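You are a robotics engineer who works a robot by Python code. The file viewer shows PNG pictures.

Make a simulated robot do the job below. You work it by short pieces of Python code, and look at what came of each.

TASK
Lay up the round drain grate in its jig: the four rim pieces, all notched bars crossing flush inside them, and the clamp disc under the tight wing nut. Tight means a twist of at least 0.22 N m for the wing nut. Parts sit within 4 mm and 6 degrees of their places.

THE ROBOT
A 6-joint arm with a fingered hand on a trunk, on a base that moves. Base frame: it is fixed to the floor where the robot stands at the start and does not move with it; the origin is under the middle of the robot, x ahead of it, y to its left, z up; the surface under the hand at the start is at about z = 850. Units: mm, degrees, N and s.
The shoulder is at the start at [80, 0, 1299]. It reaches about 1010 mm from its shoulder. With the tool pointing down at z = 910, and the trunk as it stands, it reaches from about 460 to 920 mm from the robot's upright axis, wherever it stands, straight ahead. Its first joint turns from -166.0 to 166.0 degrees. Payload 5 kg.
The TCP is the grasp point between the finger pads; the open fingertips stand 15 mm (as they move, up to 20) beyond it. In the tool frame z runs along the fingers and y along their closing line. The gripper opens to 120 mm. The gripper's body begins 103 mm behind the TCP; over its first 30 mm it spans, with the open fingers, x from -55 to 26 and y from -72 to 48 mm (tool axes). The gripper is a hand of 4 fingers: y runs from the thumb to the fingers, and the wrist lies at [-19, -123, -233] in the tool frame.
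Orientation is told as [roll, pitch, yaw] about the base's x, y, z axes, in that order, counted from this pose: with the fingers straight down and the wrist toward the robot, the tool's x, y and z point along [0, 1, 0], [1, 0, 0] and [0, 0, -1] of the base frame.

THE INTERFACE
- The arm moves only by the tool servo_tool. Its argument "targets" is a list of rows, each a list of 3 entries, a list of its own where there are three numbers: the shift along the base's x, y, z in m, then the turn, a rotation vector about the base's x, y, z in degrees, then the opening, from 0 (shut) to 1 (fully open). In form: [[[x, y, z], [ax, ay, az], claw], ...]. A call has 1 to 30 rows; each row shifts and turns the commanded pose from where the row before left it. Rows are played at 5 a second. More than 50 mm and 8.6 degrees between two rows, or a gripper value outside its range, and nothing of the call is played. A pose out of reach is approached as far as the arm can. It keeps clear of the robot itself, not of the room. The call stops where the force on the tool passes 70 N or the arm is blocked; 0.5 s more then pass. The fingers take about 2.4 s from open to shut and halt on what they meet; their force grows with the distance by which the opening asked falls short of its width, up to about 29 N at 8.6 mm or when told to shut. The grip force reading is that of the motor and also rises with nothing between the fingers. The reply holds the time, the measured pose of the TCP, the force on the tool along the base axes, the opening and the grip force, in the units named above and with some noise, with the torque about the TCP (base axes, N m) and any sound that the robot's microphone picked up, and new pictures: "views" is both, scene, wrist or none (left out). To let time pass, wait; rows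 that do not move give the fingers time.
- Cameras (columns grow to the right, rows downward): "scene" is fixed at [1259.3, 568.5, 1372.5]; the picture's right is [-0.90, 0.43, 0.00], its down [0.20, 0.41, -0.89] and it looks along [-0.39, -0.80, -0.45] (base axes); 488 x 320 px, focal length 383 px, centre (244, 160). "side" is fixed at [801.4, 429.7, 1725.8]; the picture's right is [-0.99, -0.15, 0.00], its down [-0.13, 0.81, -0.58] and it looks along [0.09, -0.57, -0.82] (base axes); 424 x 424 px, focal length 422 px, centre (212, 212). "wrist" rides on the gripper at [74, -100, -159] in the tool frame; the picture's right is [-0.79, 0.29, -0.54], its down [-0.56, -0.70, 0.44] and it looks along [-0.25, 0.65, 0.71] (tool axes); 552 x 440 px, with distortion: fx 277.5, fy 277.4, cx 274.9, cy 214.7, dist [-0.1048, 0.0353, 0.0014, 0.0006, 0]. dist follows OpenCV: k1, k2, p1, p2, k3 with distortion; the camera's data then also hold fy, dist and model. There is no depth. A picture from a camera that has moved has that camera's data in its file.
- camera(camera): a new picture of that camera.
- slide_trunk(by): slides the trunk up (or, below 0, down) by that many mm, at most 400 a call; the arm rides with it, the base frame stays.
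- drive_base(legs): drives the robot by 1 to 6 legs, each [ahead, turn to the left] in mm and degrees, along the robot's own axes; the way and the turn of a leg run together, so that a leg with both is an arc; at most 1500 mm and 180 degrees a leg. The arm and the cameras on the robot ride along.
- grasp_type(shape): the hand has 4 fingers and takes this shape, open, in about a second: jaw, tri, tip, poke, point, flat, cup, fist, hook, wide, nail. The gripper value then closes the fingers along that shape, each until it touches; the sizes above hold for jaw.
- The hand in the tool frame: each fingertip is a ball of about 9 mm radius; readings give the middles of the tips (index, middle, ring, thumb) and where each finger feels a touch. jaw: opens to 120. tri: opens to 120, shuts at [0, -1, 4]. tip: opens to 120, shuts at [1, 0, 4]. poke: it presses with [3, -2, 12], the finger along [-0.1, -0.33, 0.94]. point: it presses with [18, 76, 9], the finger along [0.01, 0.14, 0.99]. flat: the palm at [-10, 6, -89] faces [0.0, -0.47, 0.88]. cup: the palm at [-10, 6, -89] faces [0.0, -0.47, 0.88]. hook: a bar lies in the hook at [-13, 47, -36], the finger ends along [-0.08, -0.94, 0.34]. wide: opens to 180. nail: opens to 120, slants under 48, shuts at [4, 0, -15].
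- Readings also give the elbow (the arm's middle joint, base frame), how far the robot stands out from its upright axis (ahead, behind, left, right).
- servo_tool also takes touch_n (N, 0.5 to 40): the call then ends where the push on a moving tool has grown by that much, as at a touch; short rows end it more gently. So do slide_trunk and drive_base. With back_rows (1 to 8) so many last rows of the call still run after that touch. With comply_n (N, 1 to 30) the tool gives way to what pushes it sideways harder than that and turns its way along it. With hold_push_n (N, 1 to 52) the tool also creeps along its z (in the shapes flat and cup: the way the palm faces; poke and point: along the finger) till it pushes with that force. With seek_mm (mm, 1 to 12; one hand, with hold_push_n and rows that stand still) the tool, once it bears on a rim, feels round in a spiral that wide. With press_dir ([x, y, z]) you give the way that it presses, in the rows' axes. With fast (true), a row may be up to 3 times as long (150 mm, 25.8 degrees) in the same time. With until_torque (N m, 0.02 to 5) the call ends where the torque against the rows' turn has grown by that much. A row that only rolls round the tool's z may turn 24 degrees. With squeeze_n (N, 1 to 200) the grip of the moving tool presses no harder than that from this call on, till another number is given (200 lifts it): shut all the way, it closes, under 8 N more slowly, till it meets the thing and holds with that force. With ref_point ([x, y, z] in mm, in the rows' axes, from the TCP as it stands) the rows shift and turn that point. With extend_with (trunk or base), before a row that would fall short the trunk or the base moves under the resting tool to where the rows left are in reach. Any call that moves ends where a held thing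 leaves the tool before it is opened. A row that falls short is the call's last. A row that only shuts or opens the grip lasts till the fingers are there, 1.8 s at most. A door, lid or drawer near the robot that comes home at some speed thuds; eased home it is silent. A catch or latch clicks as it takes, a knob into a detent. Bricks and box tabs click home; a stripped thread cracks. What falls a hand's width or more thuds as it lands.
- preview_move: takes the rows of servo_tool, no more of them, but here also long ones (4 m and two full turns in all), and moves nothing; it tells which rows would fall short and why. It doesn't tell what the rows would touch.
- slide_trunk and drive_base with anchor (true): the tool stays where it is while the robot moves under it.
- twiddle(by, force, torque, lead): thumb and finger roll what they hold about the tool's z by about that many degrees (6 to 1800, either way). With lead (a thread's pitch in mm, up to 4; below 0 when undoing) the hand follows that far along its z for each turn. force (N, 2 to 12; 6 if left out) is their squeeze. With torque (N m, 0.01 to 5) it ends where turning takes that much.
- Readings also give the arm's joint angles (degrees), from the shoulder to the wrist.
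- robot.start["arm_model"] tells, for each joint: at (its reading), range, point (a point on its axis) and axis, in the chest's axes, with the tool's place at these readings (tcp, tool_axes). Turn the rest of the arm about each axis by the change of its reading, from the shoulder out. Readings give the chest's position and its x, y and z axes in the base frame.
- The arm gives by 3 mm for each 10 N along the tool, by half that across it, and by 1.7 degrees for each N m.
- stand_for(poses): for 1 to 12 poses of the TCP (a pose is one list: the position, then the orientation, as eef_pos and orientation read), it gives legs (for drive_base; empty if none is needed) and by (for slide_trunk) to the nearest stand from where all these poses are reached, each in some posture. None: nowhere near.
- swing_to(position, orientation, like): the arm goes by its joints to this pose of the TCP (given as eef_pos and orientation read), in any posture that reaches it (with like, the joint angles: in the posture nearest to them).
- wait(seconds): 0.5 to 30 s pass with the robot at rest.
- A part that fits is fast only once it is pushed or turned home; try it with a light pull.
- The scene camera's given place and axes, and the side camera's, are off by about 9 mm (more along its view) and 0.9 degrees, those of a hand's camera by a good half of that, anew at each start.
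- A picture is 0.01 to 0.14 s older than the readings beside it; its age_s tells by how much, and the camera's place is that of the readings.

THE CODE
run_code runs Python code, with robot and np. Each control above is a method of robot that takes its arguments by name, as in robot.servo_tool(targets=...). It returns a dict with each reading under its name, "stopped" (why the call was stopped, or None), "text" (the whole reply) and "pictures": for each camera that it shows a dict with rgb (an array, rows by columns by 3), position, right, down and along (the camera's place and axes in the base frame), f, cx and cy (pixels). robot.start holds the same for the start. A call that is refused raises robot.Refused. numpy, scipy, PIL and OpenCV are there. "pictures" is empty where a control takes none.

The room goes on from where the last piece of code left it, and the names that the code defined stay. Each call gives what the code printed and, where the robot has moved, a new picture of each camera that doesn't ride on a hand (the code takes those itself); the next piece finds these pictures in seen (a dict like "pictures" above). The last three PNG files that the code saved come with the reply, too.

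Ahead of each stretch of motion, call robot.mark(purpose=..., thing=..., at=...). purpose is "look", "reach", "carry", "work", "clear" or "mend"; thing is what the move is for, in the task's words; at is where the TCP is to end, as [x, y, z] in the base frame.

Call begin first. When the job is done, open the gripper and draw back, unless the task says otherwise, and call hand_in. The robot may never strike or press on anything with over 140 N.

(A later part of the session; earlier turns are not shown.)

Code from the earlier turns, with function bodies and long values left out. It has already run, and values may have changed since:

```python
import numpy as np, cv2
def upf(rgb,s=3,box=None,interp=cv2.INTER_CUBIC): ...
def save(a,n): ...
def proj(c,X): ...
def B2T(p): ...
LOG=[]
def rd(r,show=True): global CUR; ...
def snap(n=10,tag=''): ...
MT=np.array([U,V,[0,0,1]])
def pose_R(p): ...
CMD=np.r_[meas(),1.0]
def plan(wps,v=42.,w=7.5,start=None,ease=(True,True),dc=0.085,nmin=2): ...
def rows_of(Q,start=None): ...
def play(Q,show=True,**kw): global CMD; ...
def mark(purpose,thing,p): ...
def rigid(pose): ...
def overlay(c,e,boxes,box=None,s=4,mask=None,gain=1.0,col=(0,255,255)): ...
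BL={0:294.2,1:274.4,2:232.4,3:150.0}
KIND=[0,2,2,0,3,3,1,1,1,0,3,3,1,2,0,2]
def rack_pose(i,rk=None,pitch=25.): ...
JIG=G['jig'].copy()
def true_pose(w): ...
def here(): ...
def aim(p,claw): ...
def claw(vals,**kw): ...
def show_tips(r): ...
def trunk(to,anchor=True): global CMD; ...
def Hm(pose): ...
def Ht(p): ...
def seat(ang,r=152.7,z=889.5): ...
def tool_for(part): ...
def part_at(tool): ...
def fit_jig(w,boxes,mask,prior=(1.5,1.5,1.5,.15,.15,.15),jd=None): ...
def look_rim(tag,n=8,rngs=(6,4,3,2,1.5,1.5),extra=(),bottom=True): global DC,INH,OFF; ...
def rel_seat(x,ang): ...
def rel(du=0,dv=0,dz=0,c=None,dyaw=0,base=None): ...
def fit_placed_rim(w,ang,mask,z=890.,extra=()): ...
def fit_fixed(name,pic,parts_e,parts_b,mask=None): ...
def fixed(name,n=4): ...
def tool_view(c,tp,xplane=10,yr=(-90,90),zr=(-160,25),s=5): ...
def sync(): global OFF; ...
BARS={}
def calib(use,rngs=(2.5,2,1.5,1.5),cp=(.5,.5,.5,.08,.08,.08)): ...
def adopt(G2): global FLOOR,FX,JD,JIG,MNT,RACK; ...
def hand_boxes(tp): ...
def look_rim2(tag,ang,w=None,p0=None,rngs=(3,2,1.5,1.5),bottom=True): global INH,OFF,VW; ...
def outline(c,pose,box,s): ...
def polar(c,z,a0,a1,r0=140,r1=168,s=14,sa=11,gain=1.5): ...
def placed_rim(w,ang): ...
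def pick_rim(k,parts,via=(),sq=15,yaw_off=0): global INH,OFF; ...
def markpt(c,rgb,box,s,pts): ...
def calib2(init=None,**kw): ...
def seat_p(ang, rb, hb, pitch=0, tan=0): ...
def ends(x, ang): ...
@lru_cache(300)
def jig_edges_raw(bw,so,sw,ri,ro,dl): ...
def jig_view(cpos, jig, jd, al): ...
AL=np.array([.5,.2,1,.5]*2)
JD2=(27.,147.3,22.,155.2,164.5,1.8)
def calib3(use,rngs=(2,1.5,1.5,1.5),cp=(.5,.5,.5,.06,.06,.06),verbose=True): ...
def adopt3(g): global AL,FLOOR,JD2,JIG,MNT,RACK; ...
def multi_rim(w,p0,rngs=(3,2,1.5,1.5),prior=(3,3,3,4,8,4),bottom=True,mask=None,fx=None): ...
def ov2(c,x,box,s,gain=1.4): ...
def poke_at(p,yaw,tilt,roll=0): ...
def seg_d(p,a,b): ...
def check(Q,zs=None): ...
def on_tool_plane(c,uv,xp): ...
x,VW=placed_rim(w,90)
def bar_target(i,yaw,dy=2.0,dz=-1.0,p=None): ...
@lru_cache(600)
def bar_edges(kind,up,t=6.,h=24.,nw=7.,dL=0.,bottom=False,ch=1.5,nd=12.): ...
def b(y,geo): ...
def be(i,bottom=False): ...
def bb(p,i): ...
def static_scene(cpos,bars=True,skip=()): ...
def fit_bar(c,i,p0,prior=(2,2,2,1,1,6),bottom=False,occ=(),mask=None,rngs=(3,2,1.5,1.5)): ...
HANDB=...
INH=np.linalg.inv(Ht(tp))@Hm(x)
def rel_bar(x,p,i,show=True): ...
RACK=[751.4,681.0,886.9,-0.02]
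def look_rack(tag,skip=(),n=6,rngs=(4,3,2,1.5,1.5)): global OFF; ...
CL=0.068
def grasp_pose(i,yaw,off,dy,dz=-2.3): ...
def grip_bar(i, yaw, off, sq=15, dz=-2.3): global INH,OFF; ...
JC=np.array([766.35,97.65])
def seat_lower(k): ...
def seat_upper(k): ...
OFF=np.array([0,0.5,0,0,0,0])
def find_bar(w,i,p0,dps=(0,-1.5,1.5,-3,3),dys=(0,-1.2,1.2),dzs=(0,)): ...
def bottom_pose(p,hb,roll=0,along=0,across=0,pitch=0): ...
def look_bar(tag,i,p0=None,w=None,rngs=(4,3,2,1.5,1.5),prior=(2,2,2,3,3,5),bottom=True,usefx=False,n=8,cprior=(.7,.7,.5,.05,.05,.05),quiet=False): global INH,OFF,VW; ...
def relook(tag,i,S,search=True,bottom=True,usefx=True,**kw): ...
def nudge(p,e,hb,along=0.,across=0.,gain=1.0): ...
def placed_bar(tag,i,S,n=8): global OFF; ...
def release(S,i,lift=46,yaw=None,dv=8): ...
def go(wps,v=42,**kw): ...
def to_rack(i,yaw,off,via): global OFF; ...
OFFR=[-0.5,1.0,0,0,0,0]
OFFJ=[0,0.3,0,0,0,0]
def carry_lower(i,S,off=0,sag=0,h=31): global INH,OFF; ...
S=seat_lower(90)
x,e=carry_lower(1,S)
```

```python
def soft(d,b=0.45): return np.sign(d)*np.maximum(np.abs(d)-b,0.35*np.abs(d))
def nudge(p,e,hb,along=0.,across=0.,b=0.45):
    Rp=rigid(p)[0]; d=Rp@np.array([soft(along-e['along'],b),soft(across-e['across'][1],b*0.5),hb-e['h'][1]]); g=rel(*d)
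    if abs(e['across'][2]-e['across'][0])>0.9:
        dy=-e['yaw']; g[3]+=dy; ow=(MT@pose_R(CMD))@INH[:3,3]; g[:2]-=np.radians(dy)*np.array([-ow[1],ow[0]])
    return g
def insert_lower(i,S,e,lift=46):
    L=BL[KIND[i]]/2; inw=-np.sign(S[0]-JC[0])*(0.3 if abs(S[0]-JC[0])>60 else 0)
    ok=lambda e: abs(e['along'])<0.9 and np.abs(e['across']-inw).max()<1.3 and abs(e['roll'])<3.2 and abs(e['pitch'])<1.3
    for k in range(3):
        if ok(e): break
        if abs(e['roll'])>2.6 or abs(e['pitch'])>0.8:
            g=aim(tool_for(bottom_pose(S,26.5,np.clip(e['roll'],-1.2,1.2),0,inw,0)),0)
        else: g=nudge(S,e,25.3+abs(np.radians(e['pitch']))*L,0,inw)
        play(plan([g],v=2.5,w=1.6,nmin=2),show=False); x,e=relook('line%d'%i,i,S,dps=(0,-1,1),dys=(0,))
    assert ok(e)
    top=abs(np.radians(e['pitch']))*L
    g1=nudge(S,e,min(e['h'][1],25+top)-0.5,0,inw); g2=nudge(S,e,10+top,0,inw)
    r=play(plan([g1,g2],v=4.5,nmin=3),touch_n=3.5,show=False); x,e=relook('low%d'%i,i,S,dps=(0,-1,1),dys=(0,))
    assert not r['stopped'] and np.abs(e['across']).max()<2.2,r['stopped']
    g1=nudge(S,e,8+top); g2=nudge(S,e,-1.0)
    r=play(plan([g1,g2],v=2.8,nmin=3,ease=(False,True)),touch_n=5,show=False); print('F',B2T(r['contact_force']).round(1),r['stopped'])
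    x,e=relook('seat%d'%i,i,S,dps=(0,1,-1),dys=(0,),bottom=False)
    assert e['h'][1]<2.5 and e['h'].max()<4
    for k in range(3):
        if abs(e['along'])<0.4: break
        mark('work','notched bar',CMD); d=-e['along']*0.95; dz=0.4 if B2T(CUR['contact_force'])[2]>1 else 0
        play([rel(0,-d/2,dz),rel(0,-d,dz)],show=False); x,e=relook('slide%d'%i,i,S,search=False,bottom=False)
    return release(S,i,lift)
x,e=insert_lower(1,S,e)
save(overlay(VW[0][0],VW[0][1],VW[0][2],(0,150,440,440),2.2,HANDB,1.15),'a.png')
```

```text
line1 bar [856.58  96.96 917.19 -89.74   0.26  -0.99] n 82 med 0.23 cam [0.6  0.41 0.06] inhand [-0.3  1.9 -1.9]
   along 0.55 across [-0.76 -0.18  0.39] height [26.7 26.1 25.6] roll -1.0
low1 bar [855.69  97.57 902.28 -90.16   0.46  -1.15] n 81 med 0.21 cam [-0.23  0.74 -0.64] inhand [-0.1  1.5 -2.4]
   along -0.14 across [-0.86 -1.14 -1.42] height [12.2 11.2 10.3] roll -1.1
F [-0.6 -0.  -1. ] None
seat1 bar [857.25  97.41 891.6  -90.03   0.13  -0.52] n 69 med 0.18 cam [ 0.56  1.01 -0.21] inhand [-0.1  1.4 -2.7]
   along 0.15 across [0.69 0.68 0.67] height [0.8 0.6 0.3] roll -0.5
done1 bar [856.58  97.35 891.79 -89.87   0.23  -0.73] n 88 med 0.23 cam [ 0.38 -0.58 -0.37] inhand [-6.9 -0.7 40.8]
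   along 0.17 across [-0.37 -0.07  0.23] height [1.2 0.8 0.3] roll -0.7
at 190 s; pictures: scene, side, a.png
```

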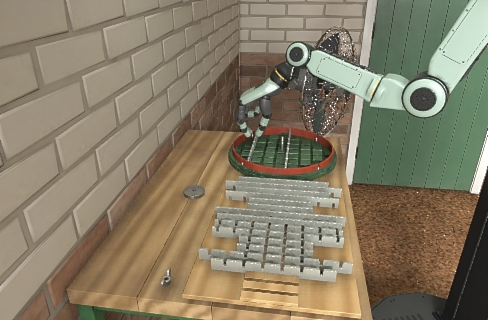

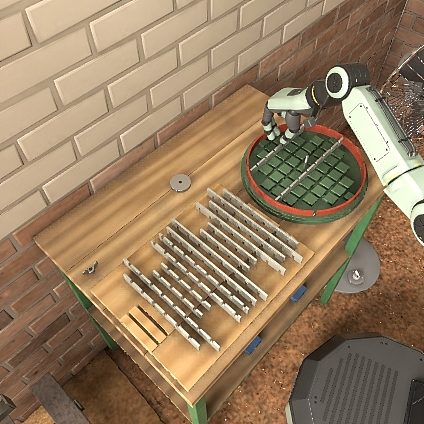

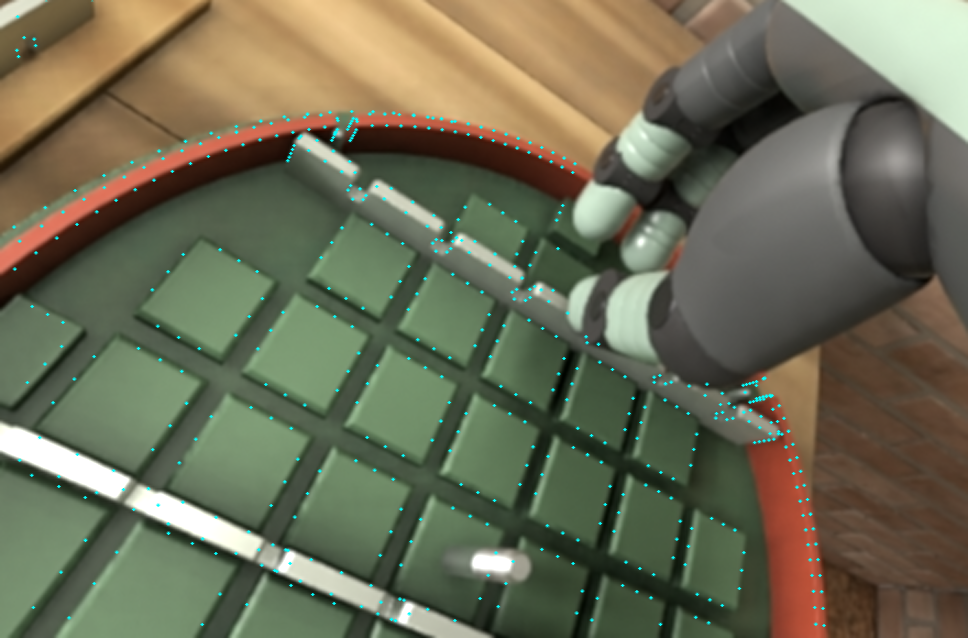

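```python
def lower_cycle(i,k,off=0,sq=18,sag=0,lift=46):
    c=CMD.copy(); p=rack_pose(i); zt=max(945,c[2]+4)
    to_rack(i,90,off,[[c[0]*.55+p[0]*.45,c[1]*.5+p[1]*.5-20,zt,42,0,0],[p[0]+off,p[1]-40,936,85,0,0]])
    grip_bar(i,90,off,sq=sq)
    S=seat_lower(k); x,e=carry_lower(i,S,off,sag)
    return insert_lower(i,S,e,lift)
x,e=lower_cycle(2,-90)
```

```text
n 17 q4min 74 q6min -88 arm-over-bench 171 fan 114 err 0.0
hover [-1.18  0.67 19.66 -0.14  0.15 -0.09] cam [ 0.54  1.02 -0.12] 383 0.18 thumb [0.3, -13.8, 3.3]
down [-0.91  0.83 -1.86 -0.12  0.18 -0.05] F [ 0.3  0.3 -0.5] None
t 197.9 pose [752.66, 628.67, 885.3, 89.45, 0.3, 0.2] err [-1.38, 0.88, -0.5, -0.27, 0.45, 0.11] F [0.7, 1.2, -0.1] M [0.01, -0.02, 0.0] gap 6.4 ff 17.9 tips [9.2, 9.5, 3.8] [-0.4, -9.3, 2.1] ['mean force: [0.36, 0.94, -0.13]', 'touch: [[9.9, 3.7, 3.7], [-12.4, 4.2, 3.5], -, [-0.7, -0.3, 1.5]]']
grip2 bar [752.16 630.88 887.63  -0.1    0.03  -1.69] n 67 med 0.12 cam [-0.67  1.02 -0.64] inhand [-0.2  1.4 -3. ]
n 20 q4min 71 q6min -87 arm-over-bench 163 fan 100 err 0.0
over2 bar [676.83  98.91 924.61 -89.76  -0.07  -3.19] n 80 med 0.18 cam [1.35 0.49 0.88] inhand [-0.1  1.3 -3.3]
   along -1.20 across [-1.4  -0.86 -0.33] height [33.5 33.6 33.7] roll -3.2
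line2 bar [675.7   97.01 916.62 -90.05   0.12  -1.55] n 81 med 0.19 cam [0.13 0.04 0.21] inhand [-0.3  1.  -3.6]
   along 0.62 across [-1.23 -1.3  -1.36] height [25.8 25.6 25.3] roll -1.6
line2 bar [677.48  97.96 915.66 -90.23  -0.12  -1.65] n 81 med 0.20 cam [ 0.15 -0.45  0.48] inhand [-0.3  1.2 -3.4]
   along -0.23 across [0.87 0.44 0.02] height [24.4 24.6 24.9] roll -1.6
low2 bar [676.57  95.89 902.88 -90.34  -0.1   -1.74] n 75 med 0.21 cam [ 0.6  -0.56 -1.03] inhand [-0.6  0.7 -3.6]
   along 1.83 across [ 0.14 -0.51 -1.17] height [11.7 11.9 12. ] roll -1.7
F [-1.2  1.   1.9] None
seat2 bar [676.99  98.5  891.86 -89.7    0.24  -1.53] n 62 med 0.19 cam [ 1.19  0.01 -1.02] inhand [-0.3  0.4 -4.1]
   along -0.91 across [-0.66 -0.01  0.65] height [1.3 0.8 0.3] roll -1.5
slide2 bar [676.78  98.33 891.83 -89.7    0.24  -1.22] n 63 med 0.21 cam [ 1.17  0.18 -1.04] inhand [-0.3  0.4 -4.1]
   along -0.75 across [-0.73 -0.08  0.57] height [1.3 0.8 0.3] roll -1.2
slide2 bar [677.05  97.68 891.51 -89.69   0.24  -1.27] n 63 med 0.25 cam [0.37 0.7  0.5 ] inhand [-0.3  0.6 -4. ]
   along -0.10 across [-0.51  0.17  0.84] height [ 1.   0.5 -0. ] roll -1.3
done2 bar [676.76  97.59 891.16 -89.73   0.06  -0.39] n 79 med 0.20 cam [ 1.34 -0.41 -0.01] inhand [-7.2 -2.2 39.7]
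   along 0.07 across [-0.33  0.25  0.83] height [0.2 0.1 0. ] roll -0.4
at 212 s; pictures: scene, side
```

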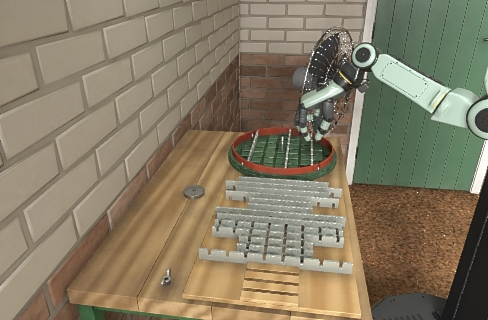

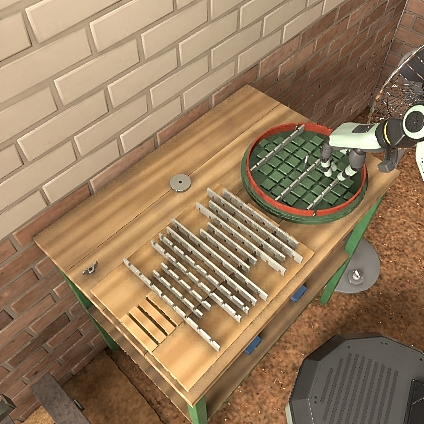

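```python
c=CMD.copy(); p=rack_pose(3)
to_rack(3,90,19,[[c[0]*.55+p[0]*.45,c[1]*.5+p[1]*.5-20,945,42,0,0],[p[0]+19,p[1]-40,936,85,0,0]])
grip_bar(3,90,18.3,sq=24,dz=-2.8)
S=seat_lower(18); x,e=carry_lower(3,S,18,sag=4,h=36); show_tips(CUR)
save(overlay(VW[0][0],VW[0][1],VW[0][2],(0,100,440,420),2.4,HANDB,1.15),'a.png')
```

```text
n 16 q4min 72 q6min -90 arm-over-bench 172 fan 113 err 0.0
hover [ 0.53  2.9  19.44  0.13  0.18  0.29] cam [ 0.51 -0.73  0.7 ] 365 0.17 thumb [0.1, -14.5, 3.6]
down [-0.81 -3.05  0.57 -0.27 -0.08 -0.27] F [0.5 0.3 0.2] None
t 219.1 pose [770.22, 604.58, 884.1, 89.45, -0.2, -0.2] err [-1.0, 0.83, 0.51, 0.01, -0.02, 0.09] F [-0.2, 0.1, 1.0] M [0.02, 0.02, 0.04] gap 4.5 ff 24.4 tips [10.7, 10.5, 4.2] [0.2, -7.5, 1.8] ['mean force: [-0.25, 0.57, 0.12]', 'touch: [[11.3, 3.4, 4.1], [-11.9, 3.7, 3.6], -, [0.6, -1.1, 3.7]]']
grip3 bar [752.09 607.01 886.91  -0.15  -0.07  -2.55] n 99 med 0.16 cam [-0.74  0.91 -0.67] inhand [18.2  1.6 -3.3]
n 20 q4min 70 q6min -90 arm-over-bench 161 fan 66 err 0.0
over3 bar [782.55  96.13 926.08 -89.98   0.29  -3.46] n 115 med 0.20 cam [ 0.58  0.19 -0.03] inhand [18.2  1.4 -2. ]
   along 1.39 across [-3.36 -3.24 -3.13] height [35.8 35.1 34.3] roll -3.5
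['finger_gap: 3.8', 'finger_force: 23.5', 'fingertips: [[12.4, 9.9, 3.5], [-12.4, 10.5, 4.4], [-33.3, -5.2, -78.7], [-0.4, -7.7, 2.2]]', 'touch: [[11.3, 4.1, 4.0], [-11.8, 4.0, 3.2], -, [-0.4, -1.2, 3.3]]']
at 224 s; pictures: scene, side, a.png
```

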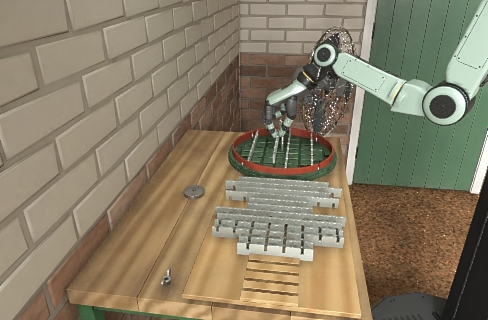

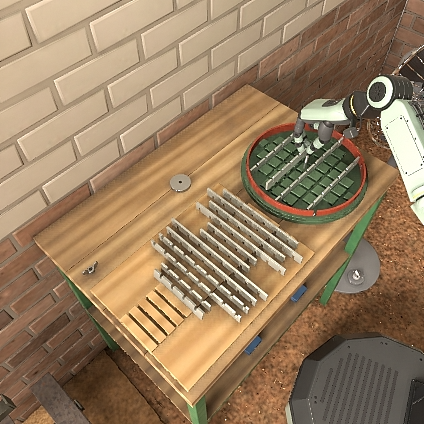

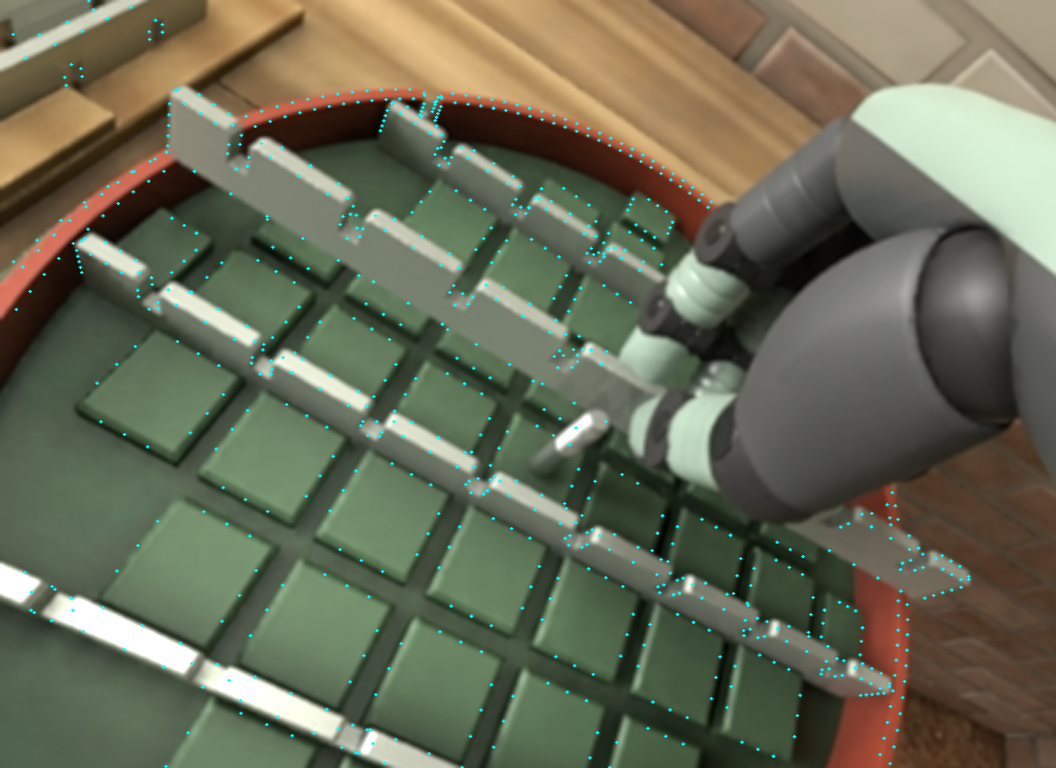

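```python
x,e=insert_lower(3,S,e,lift=52)
for l in LOG[-6:]: print(l['clock'],B2T(l['contact_force']).round(1),l.get('touch'))
```

```text
line3 bar [784.89  98.35 918.21 -90.33   0.53  -1.36] n 116 med 0.22 cam [ 0.23 -0.01  0.28] inhand [17.6  1.6 -2. ]
   along -0.93 across [ 0.76 -0.03 -0.82] height [28.5 27.2 25.8] roll -1.4
line3 bar [784.85  97.97 917.93 -90.42   0.43  -1.14] n 116 med 0.24 cam [ 0.13 -0.56 -0.44] inhand [17.5  1.5 -1.9]
   along -0.51 across [ 1.06  0.02 -1.01] height [28.  26.9 25.8] roll -1.1
low3 bar [784.67  97.96 901.47 -89.93   0.35  -1.1 ] n 115 med 0.21 cam [ 0.99  0.4  -0.51] inhand [17.7  1.4 -2.1]
   along -0.46 across [-0.37 -0.14  0.09] height [11.3 10.4  9.5] roll -1.1
F [-2.7  0.4 -0.7] None
seat3 bar [785.19  97.89 891.44 -89.87   0.14  -0.42] n 96 med 0.20 cam [-0.27  0.51 -0.42] inhand [17.7  1.  -2.4]
   along -0.31 across [0.28 0.67 1.05] height [0.8 0.4 0. ] roll -0.4
done3 bar [784.94  97.91 891.32 -89.94   0.16  -0.32] n 126 med 0.21 cam [-0.69 -0.59 -0.9 ] inhand [ 7.2 -1.6 49.4]
   along -0.33 across [0.24 0.46 0.68] height [ 0.7  0.3 -0.1] roll -0.3
225.1 [ 0.3 -0.4 -2.2] [[10.5, 3.2, 3.6], [-12.1, 3.4, 2.4], None, [0.6, -0.5, 3.0]]
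225.7 [ 0.   0.  -2.7] [[10.8, 4.2, 3.9], [-12.3, 4.1, 2.5], None, [-0.3, -1.6, 2.9]]
227.6 [ 0.6 -0.2 -1.6] [[10.1, 3.8, 3.8], [-12.0, 3.7, 2.3], None, [-0.1, -0.4, 3.2]]
229.1 [-2.7  0.4 -0.7] [[10.2, 3.9, 3.7], [-11.8, 3.1, 3.1], None, [0.2, -2.5, 3.4]]
230.4 [0.7 0.4 1.8] [None, None, None, [3.0, -11.3, 11.8]]
232.0 [-0.3 -0.7 -0.4] None
at 232 s; pictures: scene, side
```

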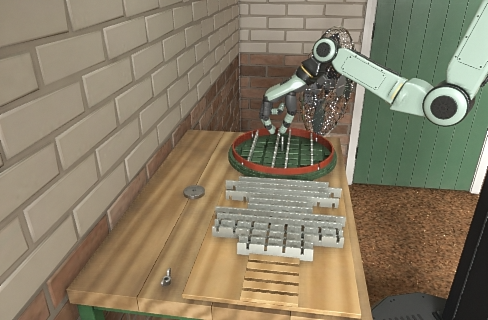

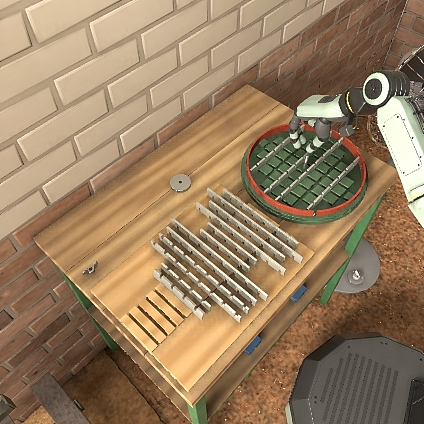

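```python
import inspect
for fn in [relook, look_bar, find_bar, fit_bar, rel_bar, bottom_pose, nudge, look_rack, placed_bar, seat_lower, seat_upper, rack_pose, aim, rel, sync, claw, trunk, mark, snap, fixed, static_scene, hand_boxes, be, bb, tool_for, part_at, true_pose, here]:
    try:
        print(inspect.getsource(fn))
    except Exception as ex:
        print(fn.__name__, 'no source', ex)
print(KIND, BL, OFFR, OFFJ)
```

```text
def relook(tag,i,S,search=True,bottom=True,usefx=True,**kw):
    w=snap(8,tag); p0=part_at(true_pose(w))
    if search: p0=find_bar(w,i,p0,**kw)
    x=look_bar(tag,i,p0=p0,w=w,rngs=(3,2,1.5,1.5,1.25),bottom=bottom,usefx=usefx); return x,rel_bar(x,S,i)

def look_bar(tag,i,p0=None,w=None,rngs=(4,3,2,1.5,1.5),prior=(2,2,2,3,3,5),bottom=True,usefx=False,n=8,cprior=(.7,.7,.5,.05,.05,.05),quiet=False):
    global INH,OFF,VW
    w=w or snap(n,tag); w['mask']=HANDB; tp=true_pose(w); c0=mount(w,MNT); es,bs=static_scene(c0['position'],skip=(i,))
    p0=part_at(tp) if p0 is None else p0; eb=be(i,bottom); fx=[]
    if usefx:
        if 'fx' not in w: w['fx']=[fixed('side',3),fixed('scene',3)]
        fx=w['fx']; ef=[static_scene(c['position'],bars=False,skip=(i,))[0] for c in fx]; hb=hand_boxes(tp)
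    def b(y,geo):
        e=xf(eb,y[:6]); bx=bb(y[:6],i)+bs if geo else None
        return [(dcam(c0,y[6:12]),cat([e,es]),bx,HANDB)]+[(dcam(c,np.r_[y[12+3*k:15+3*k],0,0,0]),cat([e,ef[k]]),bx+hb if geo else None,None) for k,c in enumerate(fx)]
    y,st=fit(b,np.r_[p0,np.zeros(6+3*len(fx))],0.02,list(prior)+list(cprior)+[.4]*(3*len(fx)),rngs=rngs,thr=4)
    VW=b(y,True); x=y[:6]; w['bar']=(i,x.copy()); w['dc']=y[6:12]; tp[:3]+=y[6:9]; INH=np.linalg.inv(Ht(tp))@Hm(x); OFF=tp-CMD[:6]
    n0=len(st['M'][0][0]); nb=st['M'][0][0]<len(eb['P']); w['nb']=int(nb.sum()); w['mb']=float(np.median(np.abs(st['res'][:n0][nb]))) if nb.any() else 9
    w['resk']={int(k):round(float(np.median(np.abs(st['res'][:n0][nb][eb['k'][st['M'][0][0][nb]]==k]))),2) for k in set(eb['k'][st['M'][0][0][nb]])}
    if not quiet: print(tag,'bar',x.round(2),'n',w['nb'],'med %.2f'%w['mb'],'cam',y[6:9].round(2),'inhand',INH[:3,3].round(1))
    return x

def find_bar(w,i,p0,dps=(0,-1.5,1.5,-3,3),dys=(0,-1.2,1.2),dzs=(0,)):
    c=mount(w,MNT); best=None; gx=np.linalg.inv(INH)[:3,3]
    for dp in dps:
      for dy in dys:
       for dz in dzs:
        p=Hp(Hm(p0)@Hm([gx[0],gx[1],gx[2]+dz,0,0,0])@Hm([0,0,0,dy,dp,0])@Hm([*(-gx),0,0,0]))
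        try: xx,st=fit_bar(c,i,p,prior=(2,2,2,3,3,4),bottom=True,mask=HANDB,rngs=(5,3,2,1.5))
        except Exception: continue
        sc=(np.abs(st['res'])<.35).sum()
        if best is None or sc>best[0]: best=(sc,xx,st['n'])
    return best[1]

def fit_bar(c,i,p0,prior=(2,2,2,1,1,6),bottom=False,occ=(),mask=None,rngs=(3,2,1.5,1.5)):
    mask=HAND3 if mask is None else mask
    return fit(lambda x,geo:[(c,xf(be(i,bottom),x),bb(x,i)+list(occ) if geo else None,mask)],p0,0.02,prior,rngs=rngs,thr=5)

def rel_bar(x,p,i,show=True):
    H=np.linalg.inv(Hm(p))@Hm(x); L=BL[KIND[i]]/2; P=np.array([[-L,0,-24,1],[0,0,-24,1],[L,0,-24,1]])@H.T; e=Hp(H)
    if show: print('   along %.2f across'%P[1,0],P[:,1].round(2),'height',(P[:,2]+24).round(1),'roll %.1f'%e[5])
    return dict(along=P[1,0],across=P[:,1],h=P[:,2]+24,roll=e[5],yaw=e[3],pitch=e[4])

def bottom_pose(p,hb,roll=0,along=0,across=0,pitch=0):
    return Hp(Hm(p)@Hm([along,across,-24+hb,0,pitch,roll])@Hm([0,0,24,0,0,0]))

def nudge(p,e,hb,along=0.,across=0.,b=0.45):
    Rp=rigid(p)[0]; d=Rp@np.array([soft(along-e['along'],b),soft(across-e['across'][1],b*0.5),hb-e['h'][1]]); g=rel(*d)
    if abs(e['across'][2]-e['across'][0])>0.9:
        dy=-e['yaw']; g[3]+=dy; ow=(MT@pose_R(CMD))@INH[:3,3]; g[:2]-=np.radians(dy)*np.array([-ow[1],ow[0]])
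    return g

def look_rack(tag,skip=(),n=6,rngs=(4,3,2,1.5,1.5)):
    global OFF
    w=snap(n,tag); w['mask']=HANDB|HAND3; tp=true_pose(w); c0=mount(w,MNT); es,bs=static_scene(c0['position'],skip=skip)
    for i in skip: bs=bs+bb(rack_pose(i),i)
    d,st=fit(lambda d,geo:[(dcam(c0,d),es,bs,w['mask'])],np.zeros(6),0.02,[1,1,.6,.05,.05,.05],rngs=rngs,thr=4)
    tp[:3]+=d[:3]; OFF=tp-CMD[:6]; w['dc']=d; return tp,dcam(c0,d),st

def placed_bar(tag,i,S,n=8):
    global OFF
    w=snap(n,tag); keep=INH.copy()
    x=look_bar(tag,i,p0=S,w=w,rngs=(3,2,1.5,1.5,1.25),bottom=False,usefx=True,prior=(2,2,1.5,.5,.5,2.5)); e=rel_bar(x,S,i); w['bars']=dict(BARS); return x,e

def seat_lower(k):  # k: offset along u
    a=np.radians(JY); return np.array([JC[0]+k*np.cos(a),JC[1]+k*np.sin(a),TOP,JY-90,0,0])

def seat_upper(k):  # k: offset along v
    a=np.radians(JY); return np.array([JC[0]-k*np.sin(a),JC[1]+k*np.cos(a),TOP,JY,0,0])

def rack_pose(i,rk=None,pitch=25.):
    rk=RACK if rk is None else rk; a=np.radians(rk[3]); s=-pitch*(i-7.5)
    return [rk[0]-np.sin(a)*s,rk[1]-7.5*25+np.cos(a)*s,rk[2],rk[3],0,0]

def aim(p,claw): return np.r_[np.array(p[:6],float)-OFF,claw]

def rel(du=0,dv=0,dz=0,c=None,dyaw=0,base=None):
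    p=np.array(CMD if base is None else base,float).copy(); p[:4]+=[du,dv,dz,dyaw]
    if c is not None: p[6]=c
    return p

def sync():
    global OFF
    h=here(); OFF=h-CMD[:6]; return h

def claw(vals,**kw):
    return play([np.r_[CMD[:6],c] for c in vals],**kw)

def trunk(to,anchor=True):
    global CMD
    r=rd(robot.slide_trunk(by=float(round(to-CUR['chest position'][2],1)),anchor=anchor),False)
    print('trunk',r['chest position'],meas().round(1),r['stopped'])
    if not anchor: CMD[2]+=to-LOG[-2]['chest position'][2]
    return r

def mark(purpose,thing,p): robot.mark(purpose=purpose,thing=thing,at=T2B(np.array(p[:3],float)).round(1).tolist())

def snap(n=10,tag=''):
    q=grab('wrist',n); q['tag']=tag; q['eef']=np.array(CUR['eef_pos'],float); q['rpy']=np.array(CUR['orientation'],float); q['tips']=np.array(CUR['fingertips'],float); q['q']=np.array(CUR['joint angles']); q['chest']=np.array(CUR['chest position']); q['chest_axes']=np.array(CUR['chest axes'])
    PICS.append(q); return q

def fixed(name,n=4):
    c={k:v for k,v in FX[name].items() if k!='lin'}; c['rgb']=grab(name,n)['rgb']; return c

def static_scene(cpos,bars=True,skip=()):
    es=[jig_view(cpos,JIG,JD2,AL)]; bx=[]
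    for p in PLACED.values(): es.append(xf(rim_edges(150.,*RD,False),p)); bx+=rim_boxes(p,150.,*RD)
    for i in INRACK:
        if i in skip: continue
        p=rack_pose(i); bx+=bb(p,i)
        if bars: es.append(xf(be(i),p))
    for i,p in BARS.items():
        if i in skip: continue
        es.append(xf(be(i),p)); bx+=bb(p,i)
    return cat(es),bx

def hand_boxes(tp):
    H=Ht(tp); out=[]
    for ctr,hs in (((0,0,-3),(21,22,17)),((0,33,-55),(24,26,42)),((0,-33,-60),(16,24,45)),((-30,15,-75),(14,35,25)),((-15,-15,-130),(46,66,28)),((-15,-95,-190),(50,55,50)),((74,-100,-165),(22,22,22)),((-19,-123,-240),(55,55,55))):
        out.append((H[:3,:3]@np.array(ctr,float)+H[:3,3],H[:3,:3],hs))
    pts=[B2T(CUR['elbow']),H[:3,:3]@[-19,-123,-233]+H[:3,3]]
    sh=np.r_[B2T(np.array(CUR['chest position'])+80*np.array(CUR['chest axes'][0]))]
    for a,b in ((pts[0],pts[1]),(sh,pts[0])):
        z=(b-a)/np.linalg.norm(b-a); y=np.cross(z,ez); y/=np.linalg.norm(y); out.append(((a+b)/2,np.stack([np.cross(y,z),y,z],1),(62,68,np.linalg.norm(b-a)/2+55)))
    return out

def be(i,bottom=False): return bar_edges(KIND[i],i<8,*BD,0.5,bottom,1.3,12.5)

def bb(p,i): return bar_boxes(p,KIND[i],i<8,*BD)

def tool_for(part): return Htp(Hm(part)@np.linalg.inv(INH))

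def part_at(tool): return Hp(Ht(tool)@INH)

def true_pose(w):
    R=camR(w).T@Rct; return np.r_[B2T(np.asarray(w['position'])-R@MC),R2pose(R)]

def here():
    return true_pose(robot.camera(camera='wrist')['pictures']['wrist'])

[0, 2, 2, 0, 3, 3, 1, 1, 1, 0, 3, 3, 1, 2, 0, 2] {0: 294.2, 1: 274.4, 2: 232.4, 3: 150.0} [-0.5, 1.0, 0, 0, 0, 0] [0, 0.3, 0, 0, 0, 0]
at 232 s; pictures: none, as the robot has not moved
```

```python
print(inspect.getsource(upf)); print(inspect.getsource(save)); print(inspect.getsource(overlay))
import linecache
src=linecache.getlines(lower_cycle.__code__.co_filename); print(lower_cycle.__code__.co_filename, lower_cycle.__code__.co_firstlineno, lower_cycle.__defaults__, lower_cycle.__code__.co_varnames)
s=fixed('side',4); c=fixed('scene',4)
from PIL import Image
Image.fromarray(s['rgb'].astype(np.uint8)).resize((1060,1060),Image.LANCZOS).save('side.png')
Image.fromarray(c['rgb'].astype(np.uint8)).resize((1220,800),Image.LANCZOS).save('scene.png')
```

```text
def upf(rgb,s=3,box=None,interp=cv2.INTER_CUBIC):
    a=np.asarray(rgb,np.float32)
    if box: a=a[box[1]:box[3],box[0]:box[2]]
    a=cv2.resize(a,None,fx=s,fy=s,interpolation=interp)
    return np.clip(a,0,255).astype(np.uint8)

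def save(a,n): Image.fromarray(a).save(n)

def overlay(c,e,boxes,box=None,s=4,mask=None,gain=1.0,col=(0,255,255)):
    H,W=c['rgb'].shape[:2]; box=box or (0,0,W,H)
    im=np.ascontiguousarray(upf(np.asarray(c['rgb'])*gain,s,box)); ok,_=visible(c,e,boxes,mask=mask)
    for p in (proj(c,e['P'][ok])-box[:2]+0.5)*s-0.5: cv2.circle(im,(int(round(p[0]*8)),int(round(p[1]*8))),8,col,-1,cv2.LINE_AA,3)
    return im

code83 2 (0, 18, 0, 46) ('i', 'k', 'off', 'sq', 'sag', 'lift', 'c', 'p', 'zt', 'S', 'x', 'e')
at 232 s; pictures: side.png, scene.png
```

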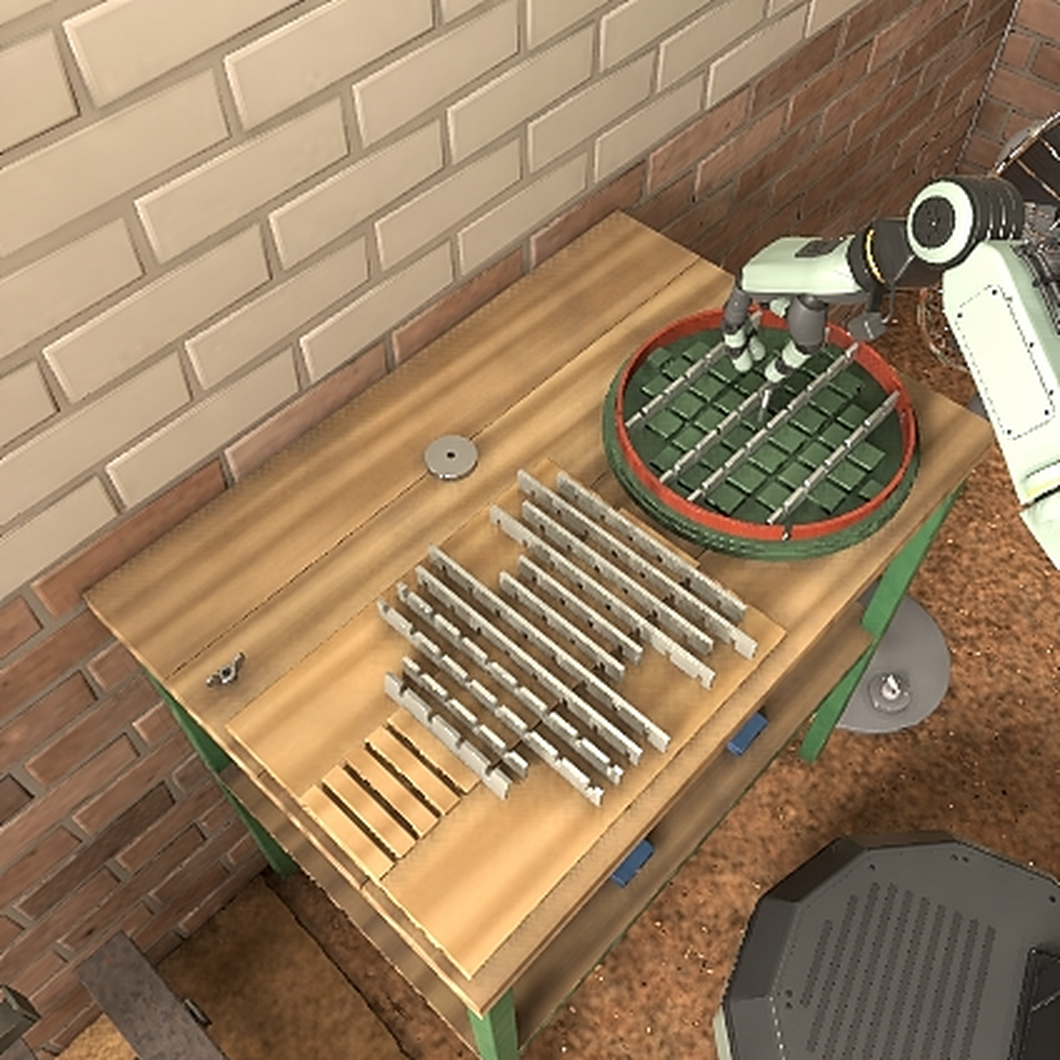

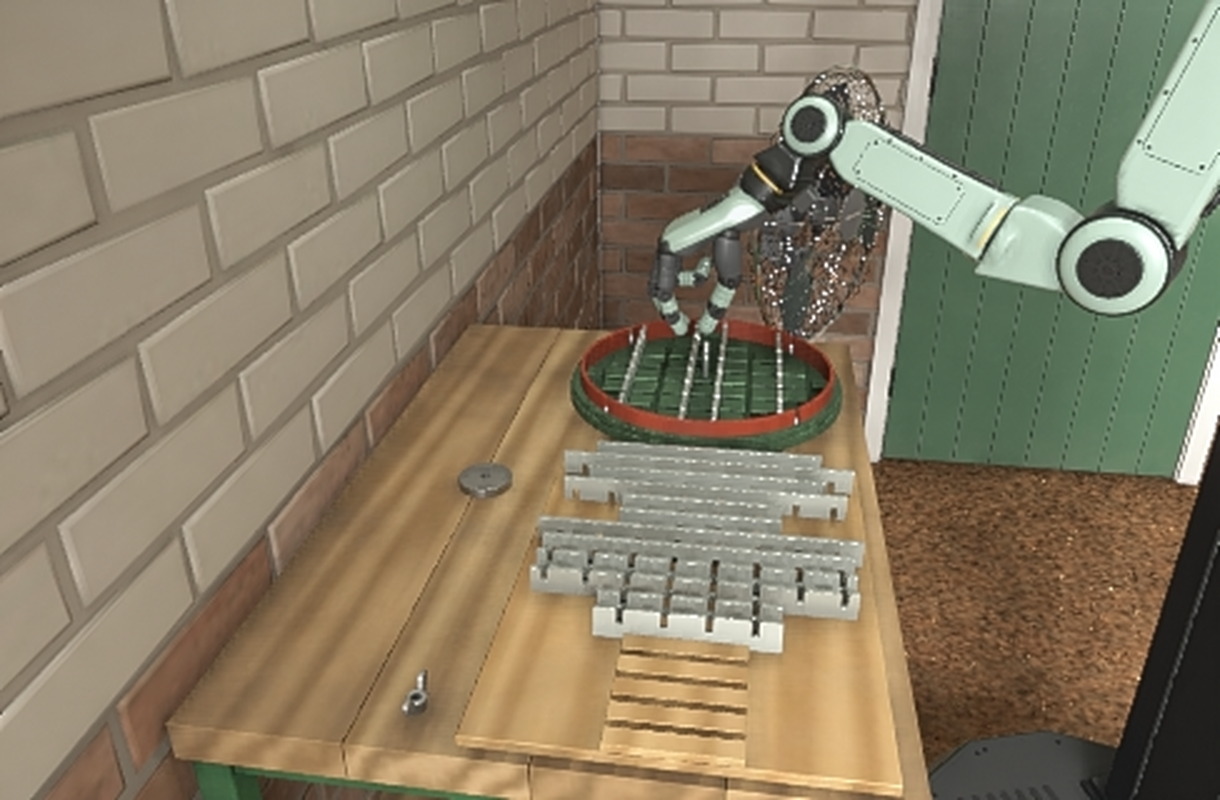

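```python
c=fixed('scene',12); tp=here(); H=Ht(tp); print(tp, CUR['fingertips'])
def ortho_tool(c,H,x0,yr=(-80,80),zr=(-110,30),s=7):
    Y,Z=np.meshgrid(np.arange(yr[0],yr[1],1/s),np.arange(zr[0],zr[1],1/s))
    P=np.stack([np.full(Y.size,x0),Y.ravel(),Z.ravel()],1)@H[:3,:3].T+H[:3,3]
    p=proj(c,P).astype(np.float32)
    im=cv2.remap(np.asarray(c['rgb'],np.float32),p[:,0].reshape(Y.shape),p[:,1].reshape(Y.shape),cv2.INTER_CUBIC)
    im=np.ascontiguousarray(np.clip(im,0,255).astype(np.uint8))
    for y in range(-80,80,10):
        X=int((y-yr[0])*s); cv2.line(im,(X,0),(X,im.shape[0]),(0,255,255) if y%50==0 else (0,120,120),1); cv2.putText(im,str(y),(X+2,12),0,.4,(255,255,0),1)
    for z in range(-110,30,10):
        X=int((z-zr[0])*s); cv2.line(im,(0,X),(im.shape[1],X),(0,255,255) if z%50==0 else (0,120,120),1); cv2.putText(im,str(z),(2,X-2),0,.4,(255,255,0),1)
    return im
save(ortho_tool(c,H,11),'h.png')
```

```text
[785.47477057  89.88146097 941.39507773   0.55345069   2.18691593   1.63726925] [[11.1, 14.9, 3.8], [-10.4, 15.4, 4.5], [-32.7, -7.4, -64.6], [-0.3, -16.4, 3.5]]
at 232 s; pictures: h.png
```

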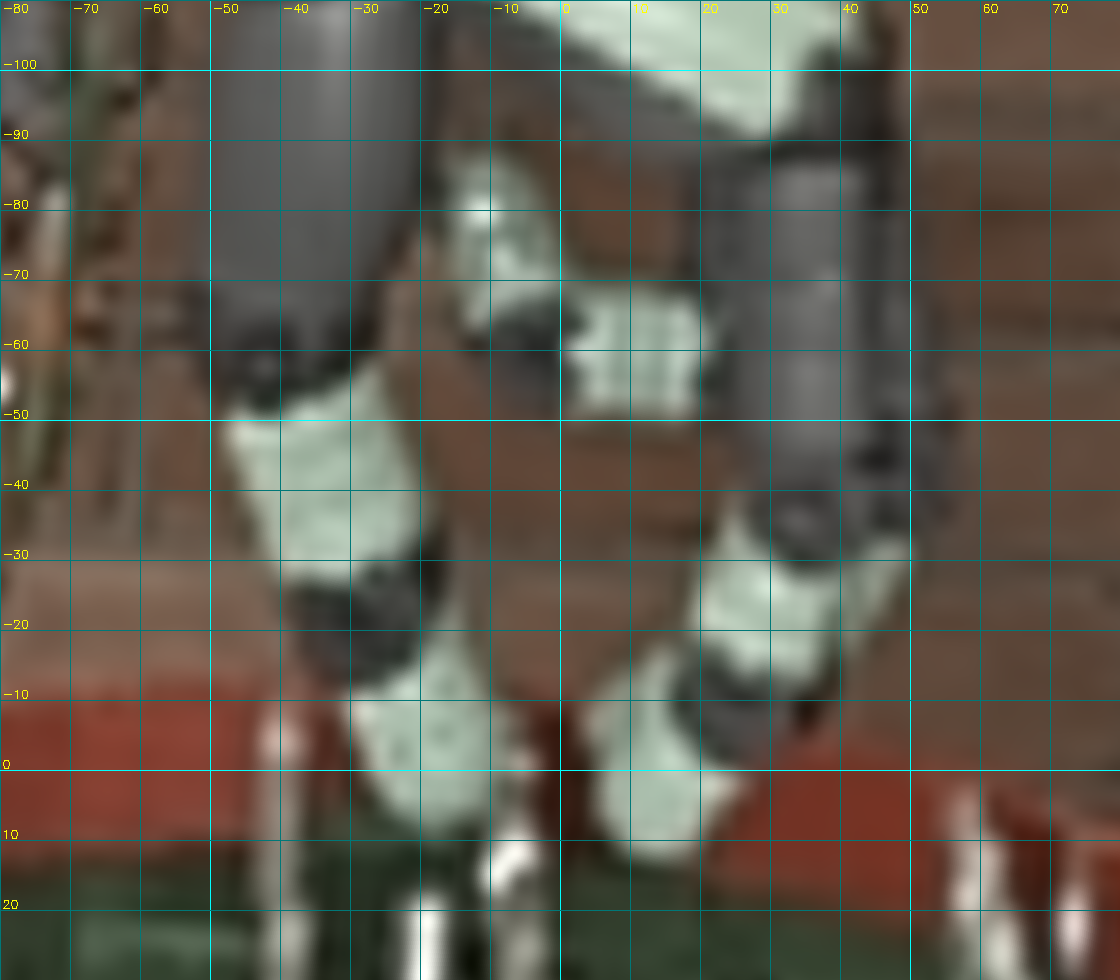

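```python
for r in LOG[-42:]:
    f=r['fingertips']; print('%.1f'%r['clock'], r['finger_gap'], r['finger_force'], f[0],f[1],f[3], B2T(r['contact_force']).round(1), r['stopped'])
print(CUR['text'])
```

```text
154.1 5.9 22.0 [11.8, 9.6, 3.4] [-11.4, 9.5, 3.5] [0.1, -8.2, 2.0] [-1.2 -0.3 -0.8] None
155.9 5.4 21.9 [11.8, 9.6, 3.4] [-11.9, 10.0, 3.3] [0.4, -9.4, 1.8] [-0.8  0.2 -1.8] None
160.2 5.4 21.7 [11.8, 9.6, 3.4] [-11.7, 8.9, 2.4] [-0.3, -9.3, 2.7] [ 0.2  1.  -3.2] None
161.8 4.7 21.6 [11.8, 9.6, 3.4] [-11.2, 9.3, 2.3] [-0.3, -9.3, 2.7] [-0.1  0.4 -2.4] None
163.0 4.7 21.7 [11.8, 9.6, 3.4] [-11.2, 9.3, 2.3] [-0.3, -9.3, 2.7] [ 0.2 -1.  -2.8] None
164.4 4.7 21.7 [11.8, 9.6, 3.4] [-11.2, 9.3, 2.3] [-0.3, -9.3, 2.7] [-1.2 -0.7 -2.5] None
166.3 4.8 22.1 [11.8, 9.6, 3.4] [-10.3, 8.7, 3.9] [1.0, -8.6, 1.9] [-0.6 -0.2  2.6] None
167.0 5.3 21.4 [11.8, 9.6, 3.4] [-11.0, 10.0, 4.2] [1.8, -7.7, 2.3] [1.1 0.7 1.1] None
167.5 5.3 22.1 [11.8, 9.6, 3.4] [-11.0, 10.0, 4.2] [1.8, -7.7, 2.3] [-0.2  1.8  0.3] None
168.6 11.3 0.0 [11.0, 14.0, 4.1] [-11.5, 13.1, 3.5] [0.8, -11.4, 2.0] [ 0.1 -0.4  0.3] None
170.8 14.1 0.1 [11.5, 14.5, 3.7] [-11.8, 15.1, 3.9] [-0.2, -15.9, 3.7] [0.2 0.5 0.6] None
175.1 7.3 0.1 [10.6, 13.5, 5.1] [-11.7, 13.0, 3.8] [0.1, -13.5, 3.9] [ 0.5 -0.6  0. ] None
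176.8 7.4 0.1 [10.6, 13.5, 5.1] [-11.7, 13.0, 3.8] [0.1, -13.5, 3.9] [-0.3 -0.7  0.3] None
178.2 6.8 17.9 [10.0, 9.7, 3.9] [-11.5, 11.4, 3.8] [-0.4, -8.1, 1.8] [-1.4 -0.7  0.3] None
182.8 6.4 17.6 [11.0, 9.7, 3.8] [-11.5, 11.4, 3.8] [-0.4, -8.1, 1.8] [ 0.3 -1.  -1.7] None
184.3 6.4 18.0 [11.0, 9.7, 3.8] [-11.5, 11.4, 3.8] [-0.4, -8.1, 1.8] [ 0.4  0.4 -1.6] None
186.2 6.4 18.0 [11.0, 9.7, 3.8] [-11.5, 11.4, 3.8] [-0.4, -8.1, 1.8] [-0.2  0.6 -1.9] None
187.7 5.8 18.3 [11.0, 9.7, 3.8] [-11.5, 11.4, 3.8] [-0.4, -8.1, 1.8] [-0.6 -0.  -1. ] None
188.8 11.1 0.1 [11.3, 13.6, 3.6] [-12.3, 12.5, 4.8] [-0.1, -10.8, 1.6] [-0.4  0.3 -0.7] None
190.2 12.5 0.0 [10.9, 15.3, 3.9] [-12.4, 15.3, 5.4] [-0.5, -15.3, 3.0] [ 0.2  0.8 -0.1] None
194.0 8.4 0.3 [12.3, 12.8, 5.4] [-12.3, 12.8, 4.3] [0.3, -13.8, 3.3] [0.7 0.2 0.2] None
196.0 8.4 0.1 [12.3, 12.8, 5.4] [-12.3, 12.8, 4.3] [0.3, -13.8, 3.3] [ 0.3  0.3 -0.5] None
197.9 6.4 17.9 [9.2, 9.5, 3.8] [-12.0, 10.2, 4.1] [-0.4, -9.3, 2.1] [ 0.7  1.2 -0.1] None
202.4 6.5 17.3 [9.2, 9.5, 3.8] [-12.0, 10.2, 4.1] [-0.4, -9.3, 2.1] [-0.2 -0.6 -2.9] None
203.7 6.5 17.7 [9.2, 9.5, 3.8] [-12.0, 10.2, 4.1] [-0.4, -9.3, 2.1] [-0.5  0.  -2.5] None
205.1 6.5 18.4 [9.2, 9.5, 3.8] [-12.0, 10.2, 4.1] [-0.4, -9.3, 2.1] [-0.3  0.4 -2.5] None
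206.7 6.5 18.2 [9.2, 9.5, 3.8] [-12.0, 10.2, 4.1] [-0.4, -9.3, 2.1] [-0.1  0.  -2.5] None
208.3 5.9 17.8 [9.2, 9.5, 3.8] [-11.7, 10.6, 4.3] [-0.4, -9.3, 2.1] [-1.2  1.   1.9] None
208.9 5.9 18.7 [9.2, 9.5, 3.8] [-11.7, 10.6, 4.3] [-0.4, -9.3, 2.1] [0.2 0.5 3.8] None
209.4 5.9 18.2 [9.2, 9.5, 3.8] [-11.7, 10.6, 4.3] [-0.4, -9.3, 2.1] [-0.3  1.9  3.9] None
211.0 10.9 0.1 [11.3, 11.9, 4.0] [-10.7, 13.3, 4.8] [-0.6, -12.1, 2.0] [-0.7  0.7 -0.1] None
212.3 11.9 0.1 [11.0, 14.1, 4.9] [-11.3, 15.0, 4.5] [-0.1, -16.2, 3.7] [ 0.3 -0.1  0.7] None
215.9 9.0 0.1 [10.9, 14.0, 3.9] [-10.5, 14.0, 5.1] [0.1, -14.5, 3.6] [-0.5 -0.5 -0.6] None
217.7 8.9 0.0 [10.9, 14.0, 3.9] [-10.5, 14.0, 5.1] [0.1, -14.5, 3.6] [0.5 0.3 0.2] None
219.1 4.5 24.4 [10.7, 10.5, 4.2] [-12.0, 10.3, 4.8] [0.2, -7.5, 1.8] [-0.2  0.1  1. ] None
223.5 3.8 23.5 [12.4, 9.9, 3.5] [-12.4, 10.5, 4.4] [-0.4, -7.7, 2.2] [-0.1 -0.3 -2.4] None
225.1 4.2 23.5 [10.2, 10.3, 3.6] [-12.4, 10.5, 4.4] [-0.7, -7.3, 1.4] [ 0.3 -0.4 -2.2] None
225.7 4.2 24.2 [10.2, 10.3, 3.6] [-12.4, 10.5, 4.4] [-0.7, -7.3, 1.4] [ 0.   0.  -2.7] None
227.6 4.2 24.1 [10.2, 10.3, 3.6] [-12.4, 10.5, 4.4] [-0.7, -7.3, 1.4] [ 0.6 -0.2 -1.6] None
229.1 4.5 24.5 [10.2, 10.3, 3.6] [-12.4, 10.5, 4.4] [-0.7, -7.3, 1.4] [-2.7  0.4 -0.7] None
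230.4 10.7 0.0 [10.1, 11.8, 4.5] [-12.0, 13.8, 3.5] [-0.6, -10.9, 1.8] [0.7 0.4 1.8] None
232.0 13.9 0.1 [11.1, 14.9, 3.8] [-10.4, 15.4, 4.5] [-0.3, -16.4, 3.5] [-0.3 -0.7 -0.4] None
clock: 232.0
eef_pos: [698.8, -366.8, 940.4]
orientation: [1.6, -2.1, -33.4]
contact_force: [-0.6, -0.4, -0.4]
moment: [-0.03, -0.01, -0.01]
finger_gap: 13.9
finger_force: 0.1
shape: tri
fingertips: [[11.1, 14.9, 3.8], [-10.4, 15.4, 4.5], [-32.7, -7.4, -64.6], [-0.3, -16.4, 3.5]]
joint angles: [47.4, 7.6, 0.0, 103.0, 20.1, -76.8, -28.1]
elbow: [425.0, -19.2, 1086.8]
joints allow a turn about the tool's z of: [120.0, -90.0]
trunk travel left (down, up): [-763.0, 77.0]
robot x, y, heading: [308.5, 85.2, -16.1]
stands out: [559.0, 296.0, 338.0, 394.0]
chest position: [308.7, 85.6, 1483.5]
chest axes: [[0.9607, -0.2775, 0.0], [0.2775, 0.9607, 0.0001], [0.0, -0.0001, 1.0]]
stops so far: 1
at 232 s; pictures: none, as the robot has not moved
```

```python
w=snap(8,'rest'); save(upf(w['rgb'],2.4),'w.png')
print(JIG,JD2,AL)
s=fixed('side',10); save(upf(s['rgb'],8,(232,110,376,232)),'s.png')
```

```text
[766.39829865  97.87594938 874.12342685  -0.03437974] (np.float64(27.050985863882456), np.float64(148.03602286511227), np.float64(21.054140103399124), np.float64(155.48548243746106), np.float64(164.82206986212842), np.float64(-0.3574814392511801)) [ 1.05007837  1.02255013  1.21543036 -0.21208917 -0.04054837  0.79377577  1.03378143 -0.33308632]
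at 232 s; pictures: w.png, s.png
```

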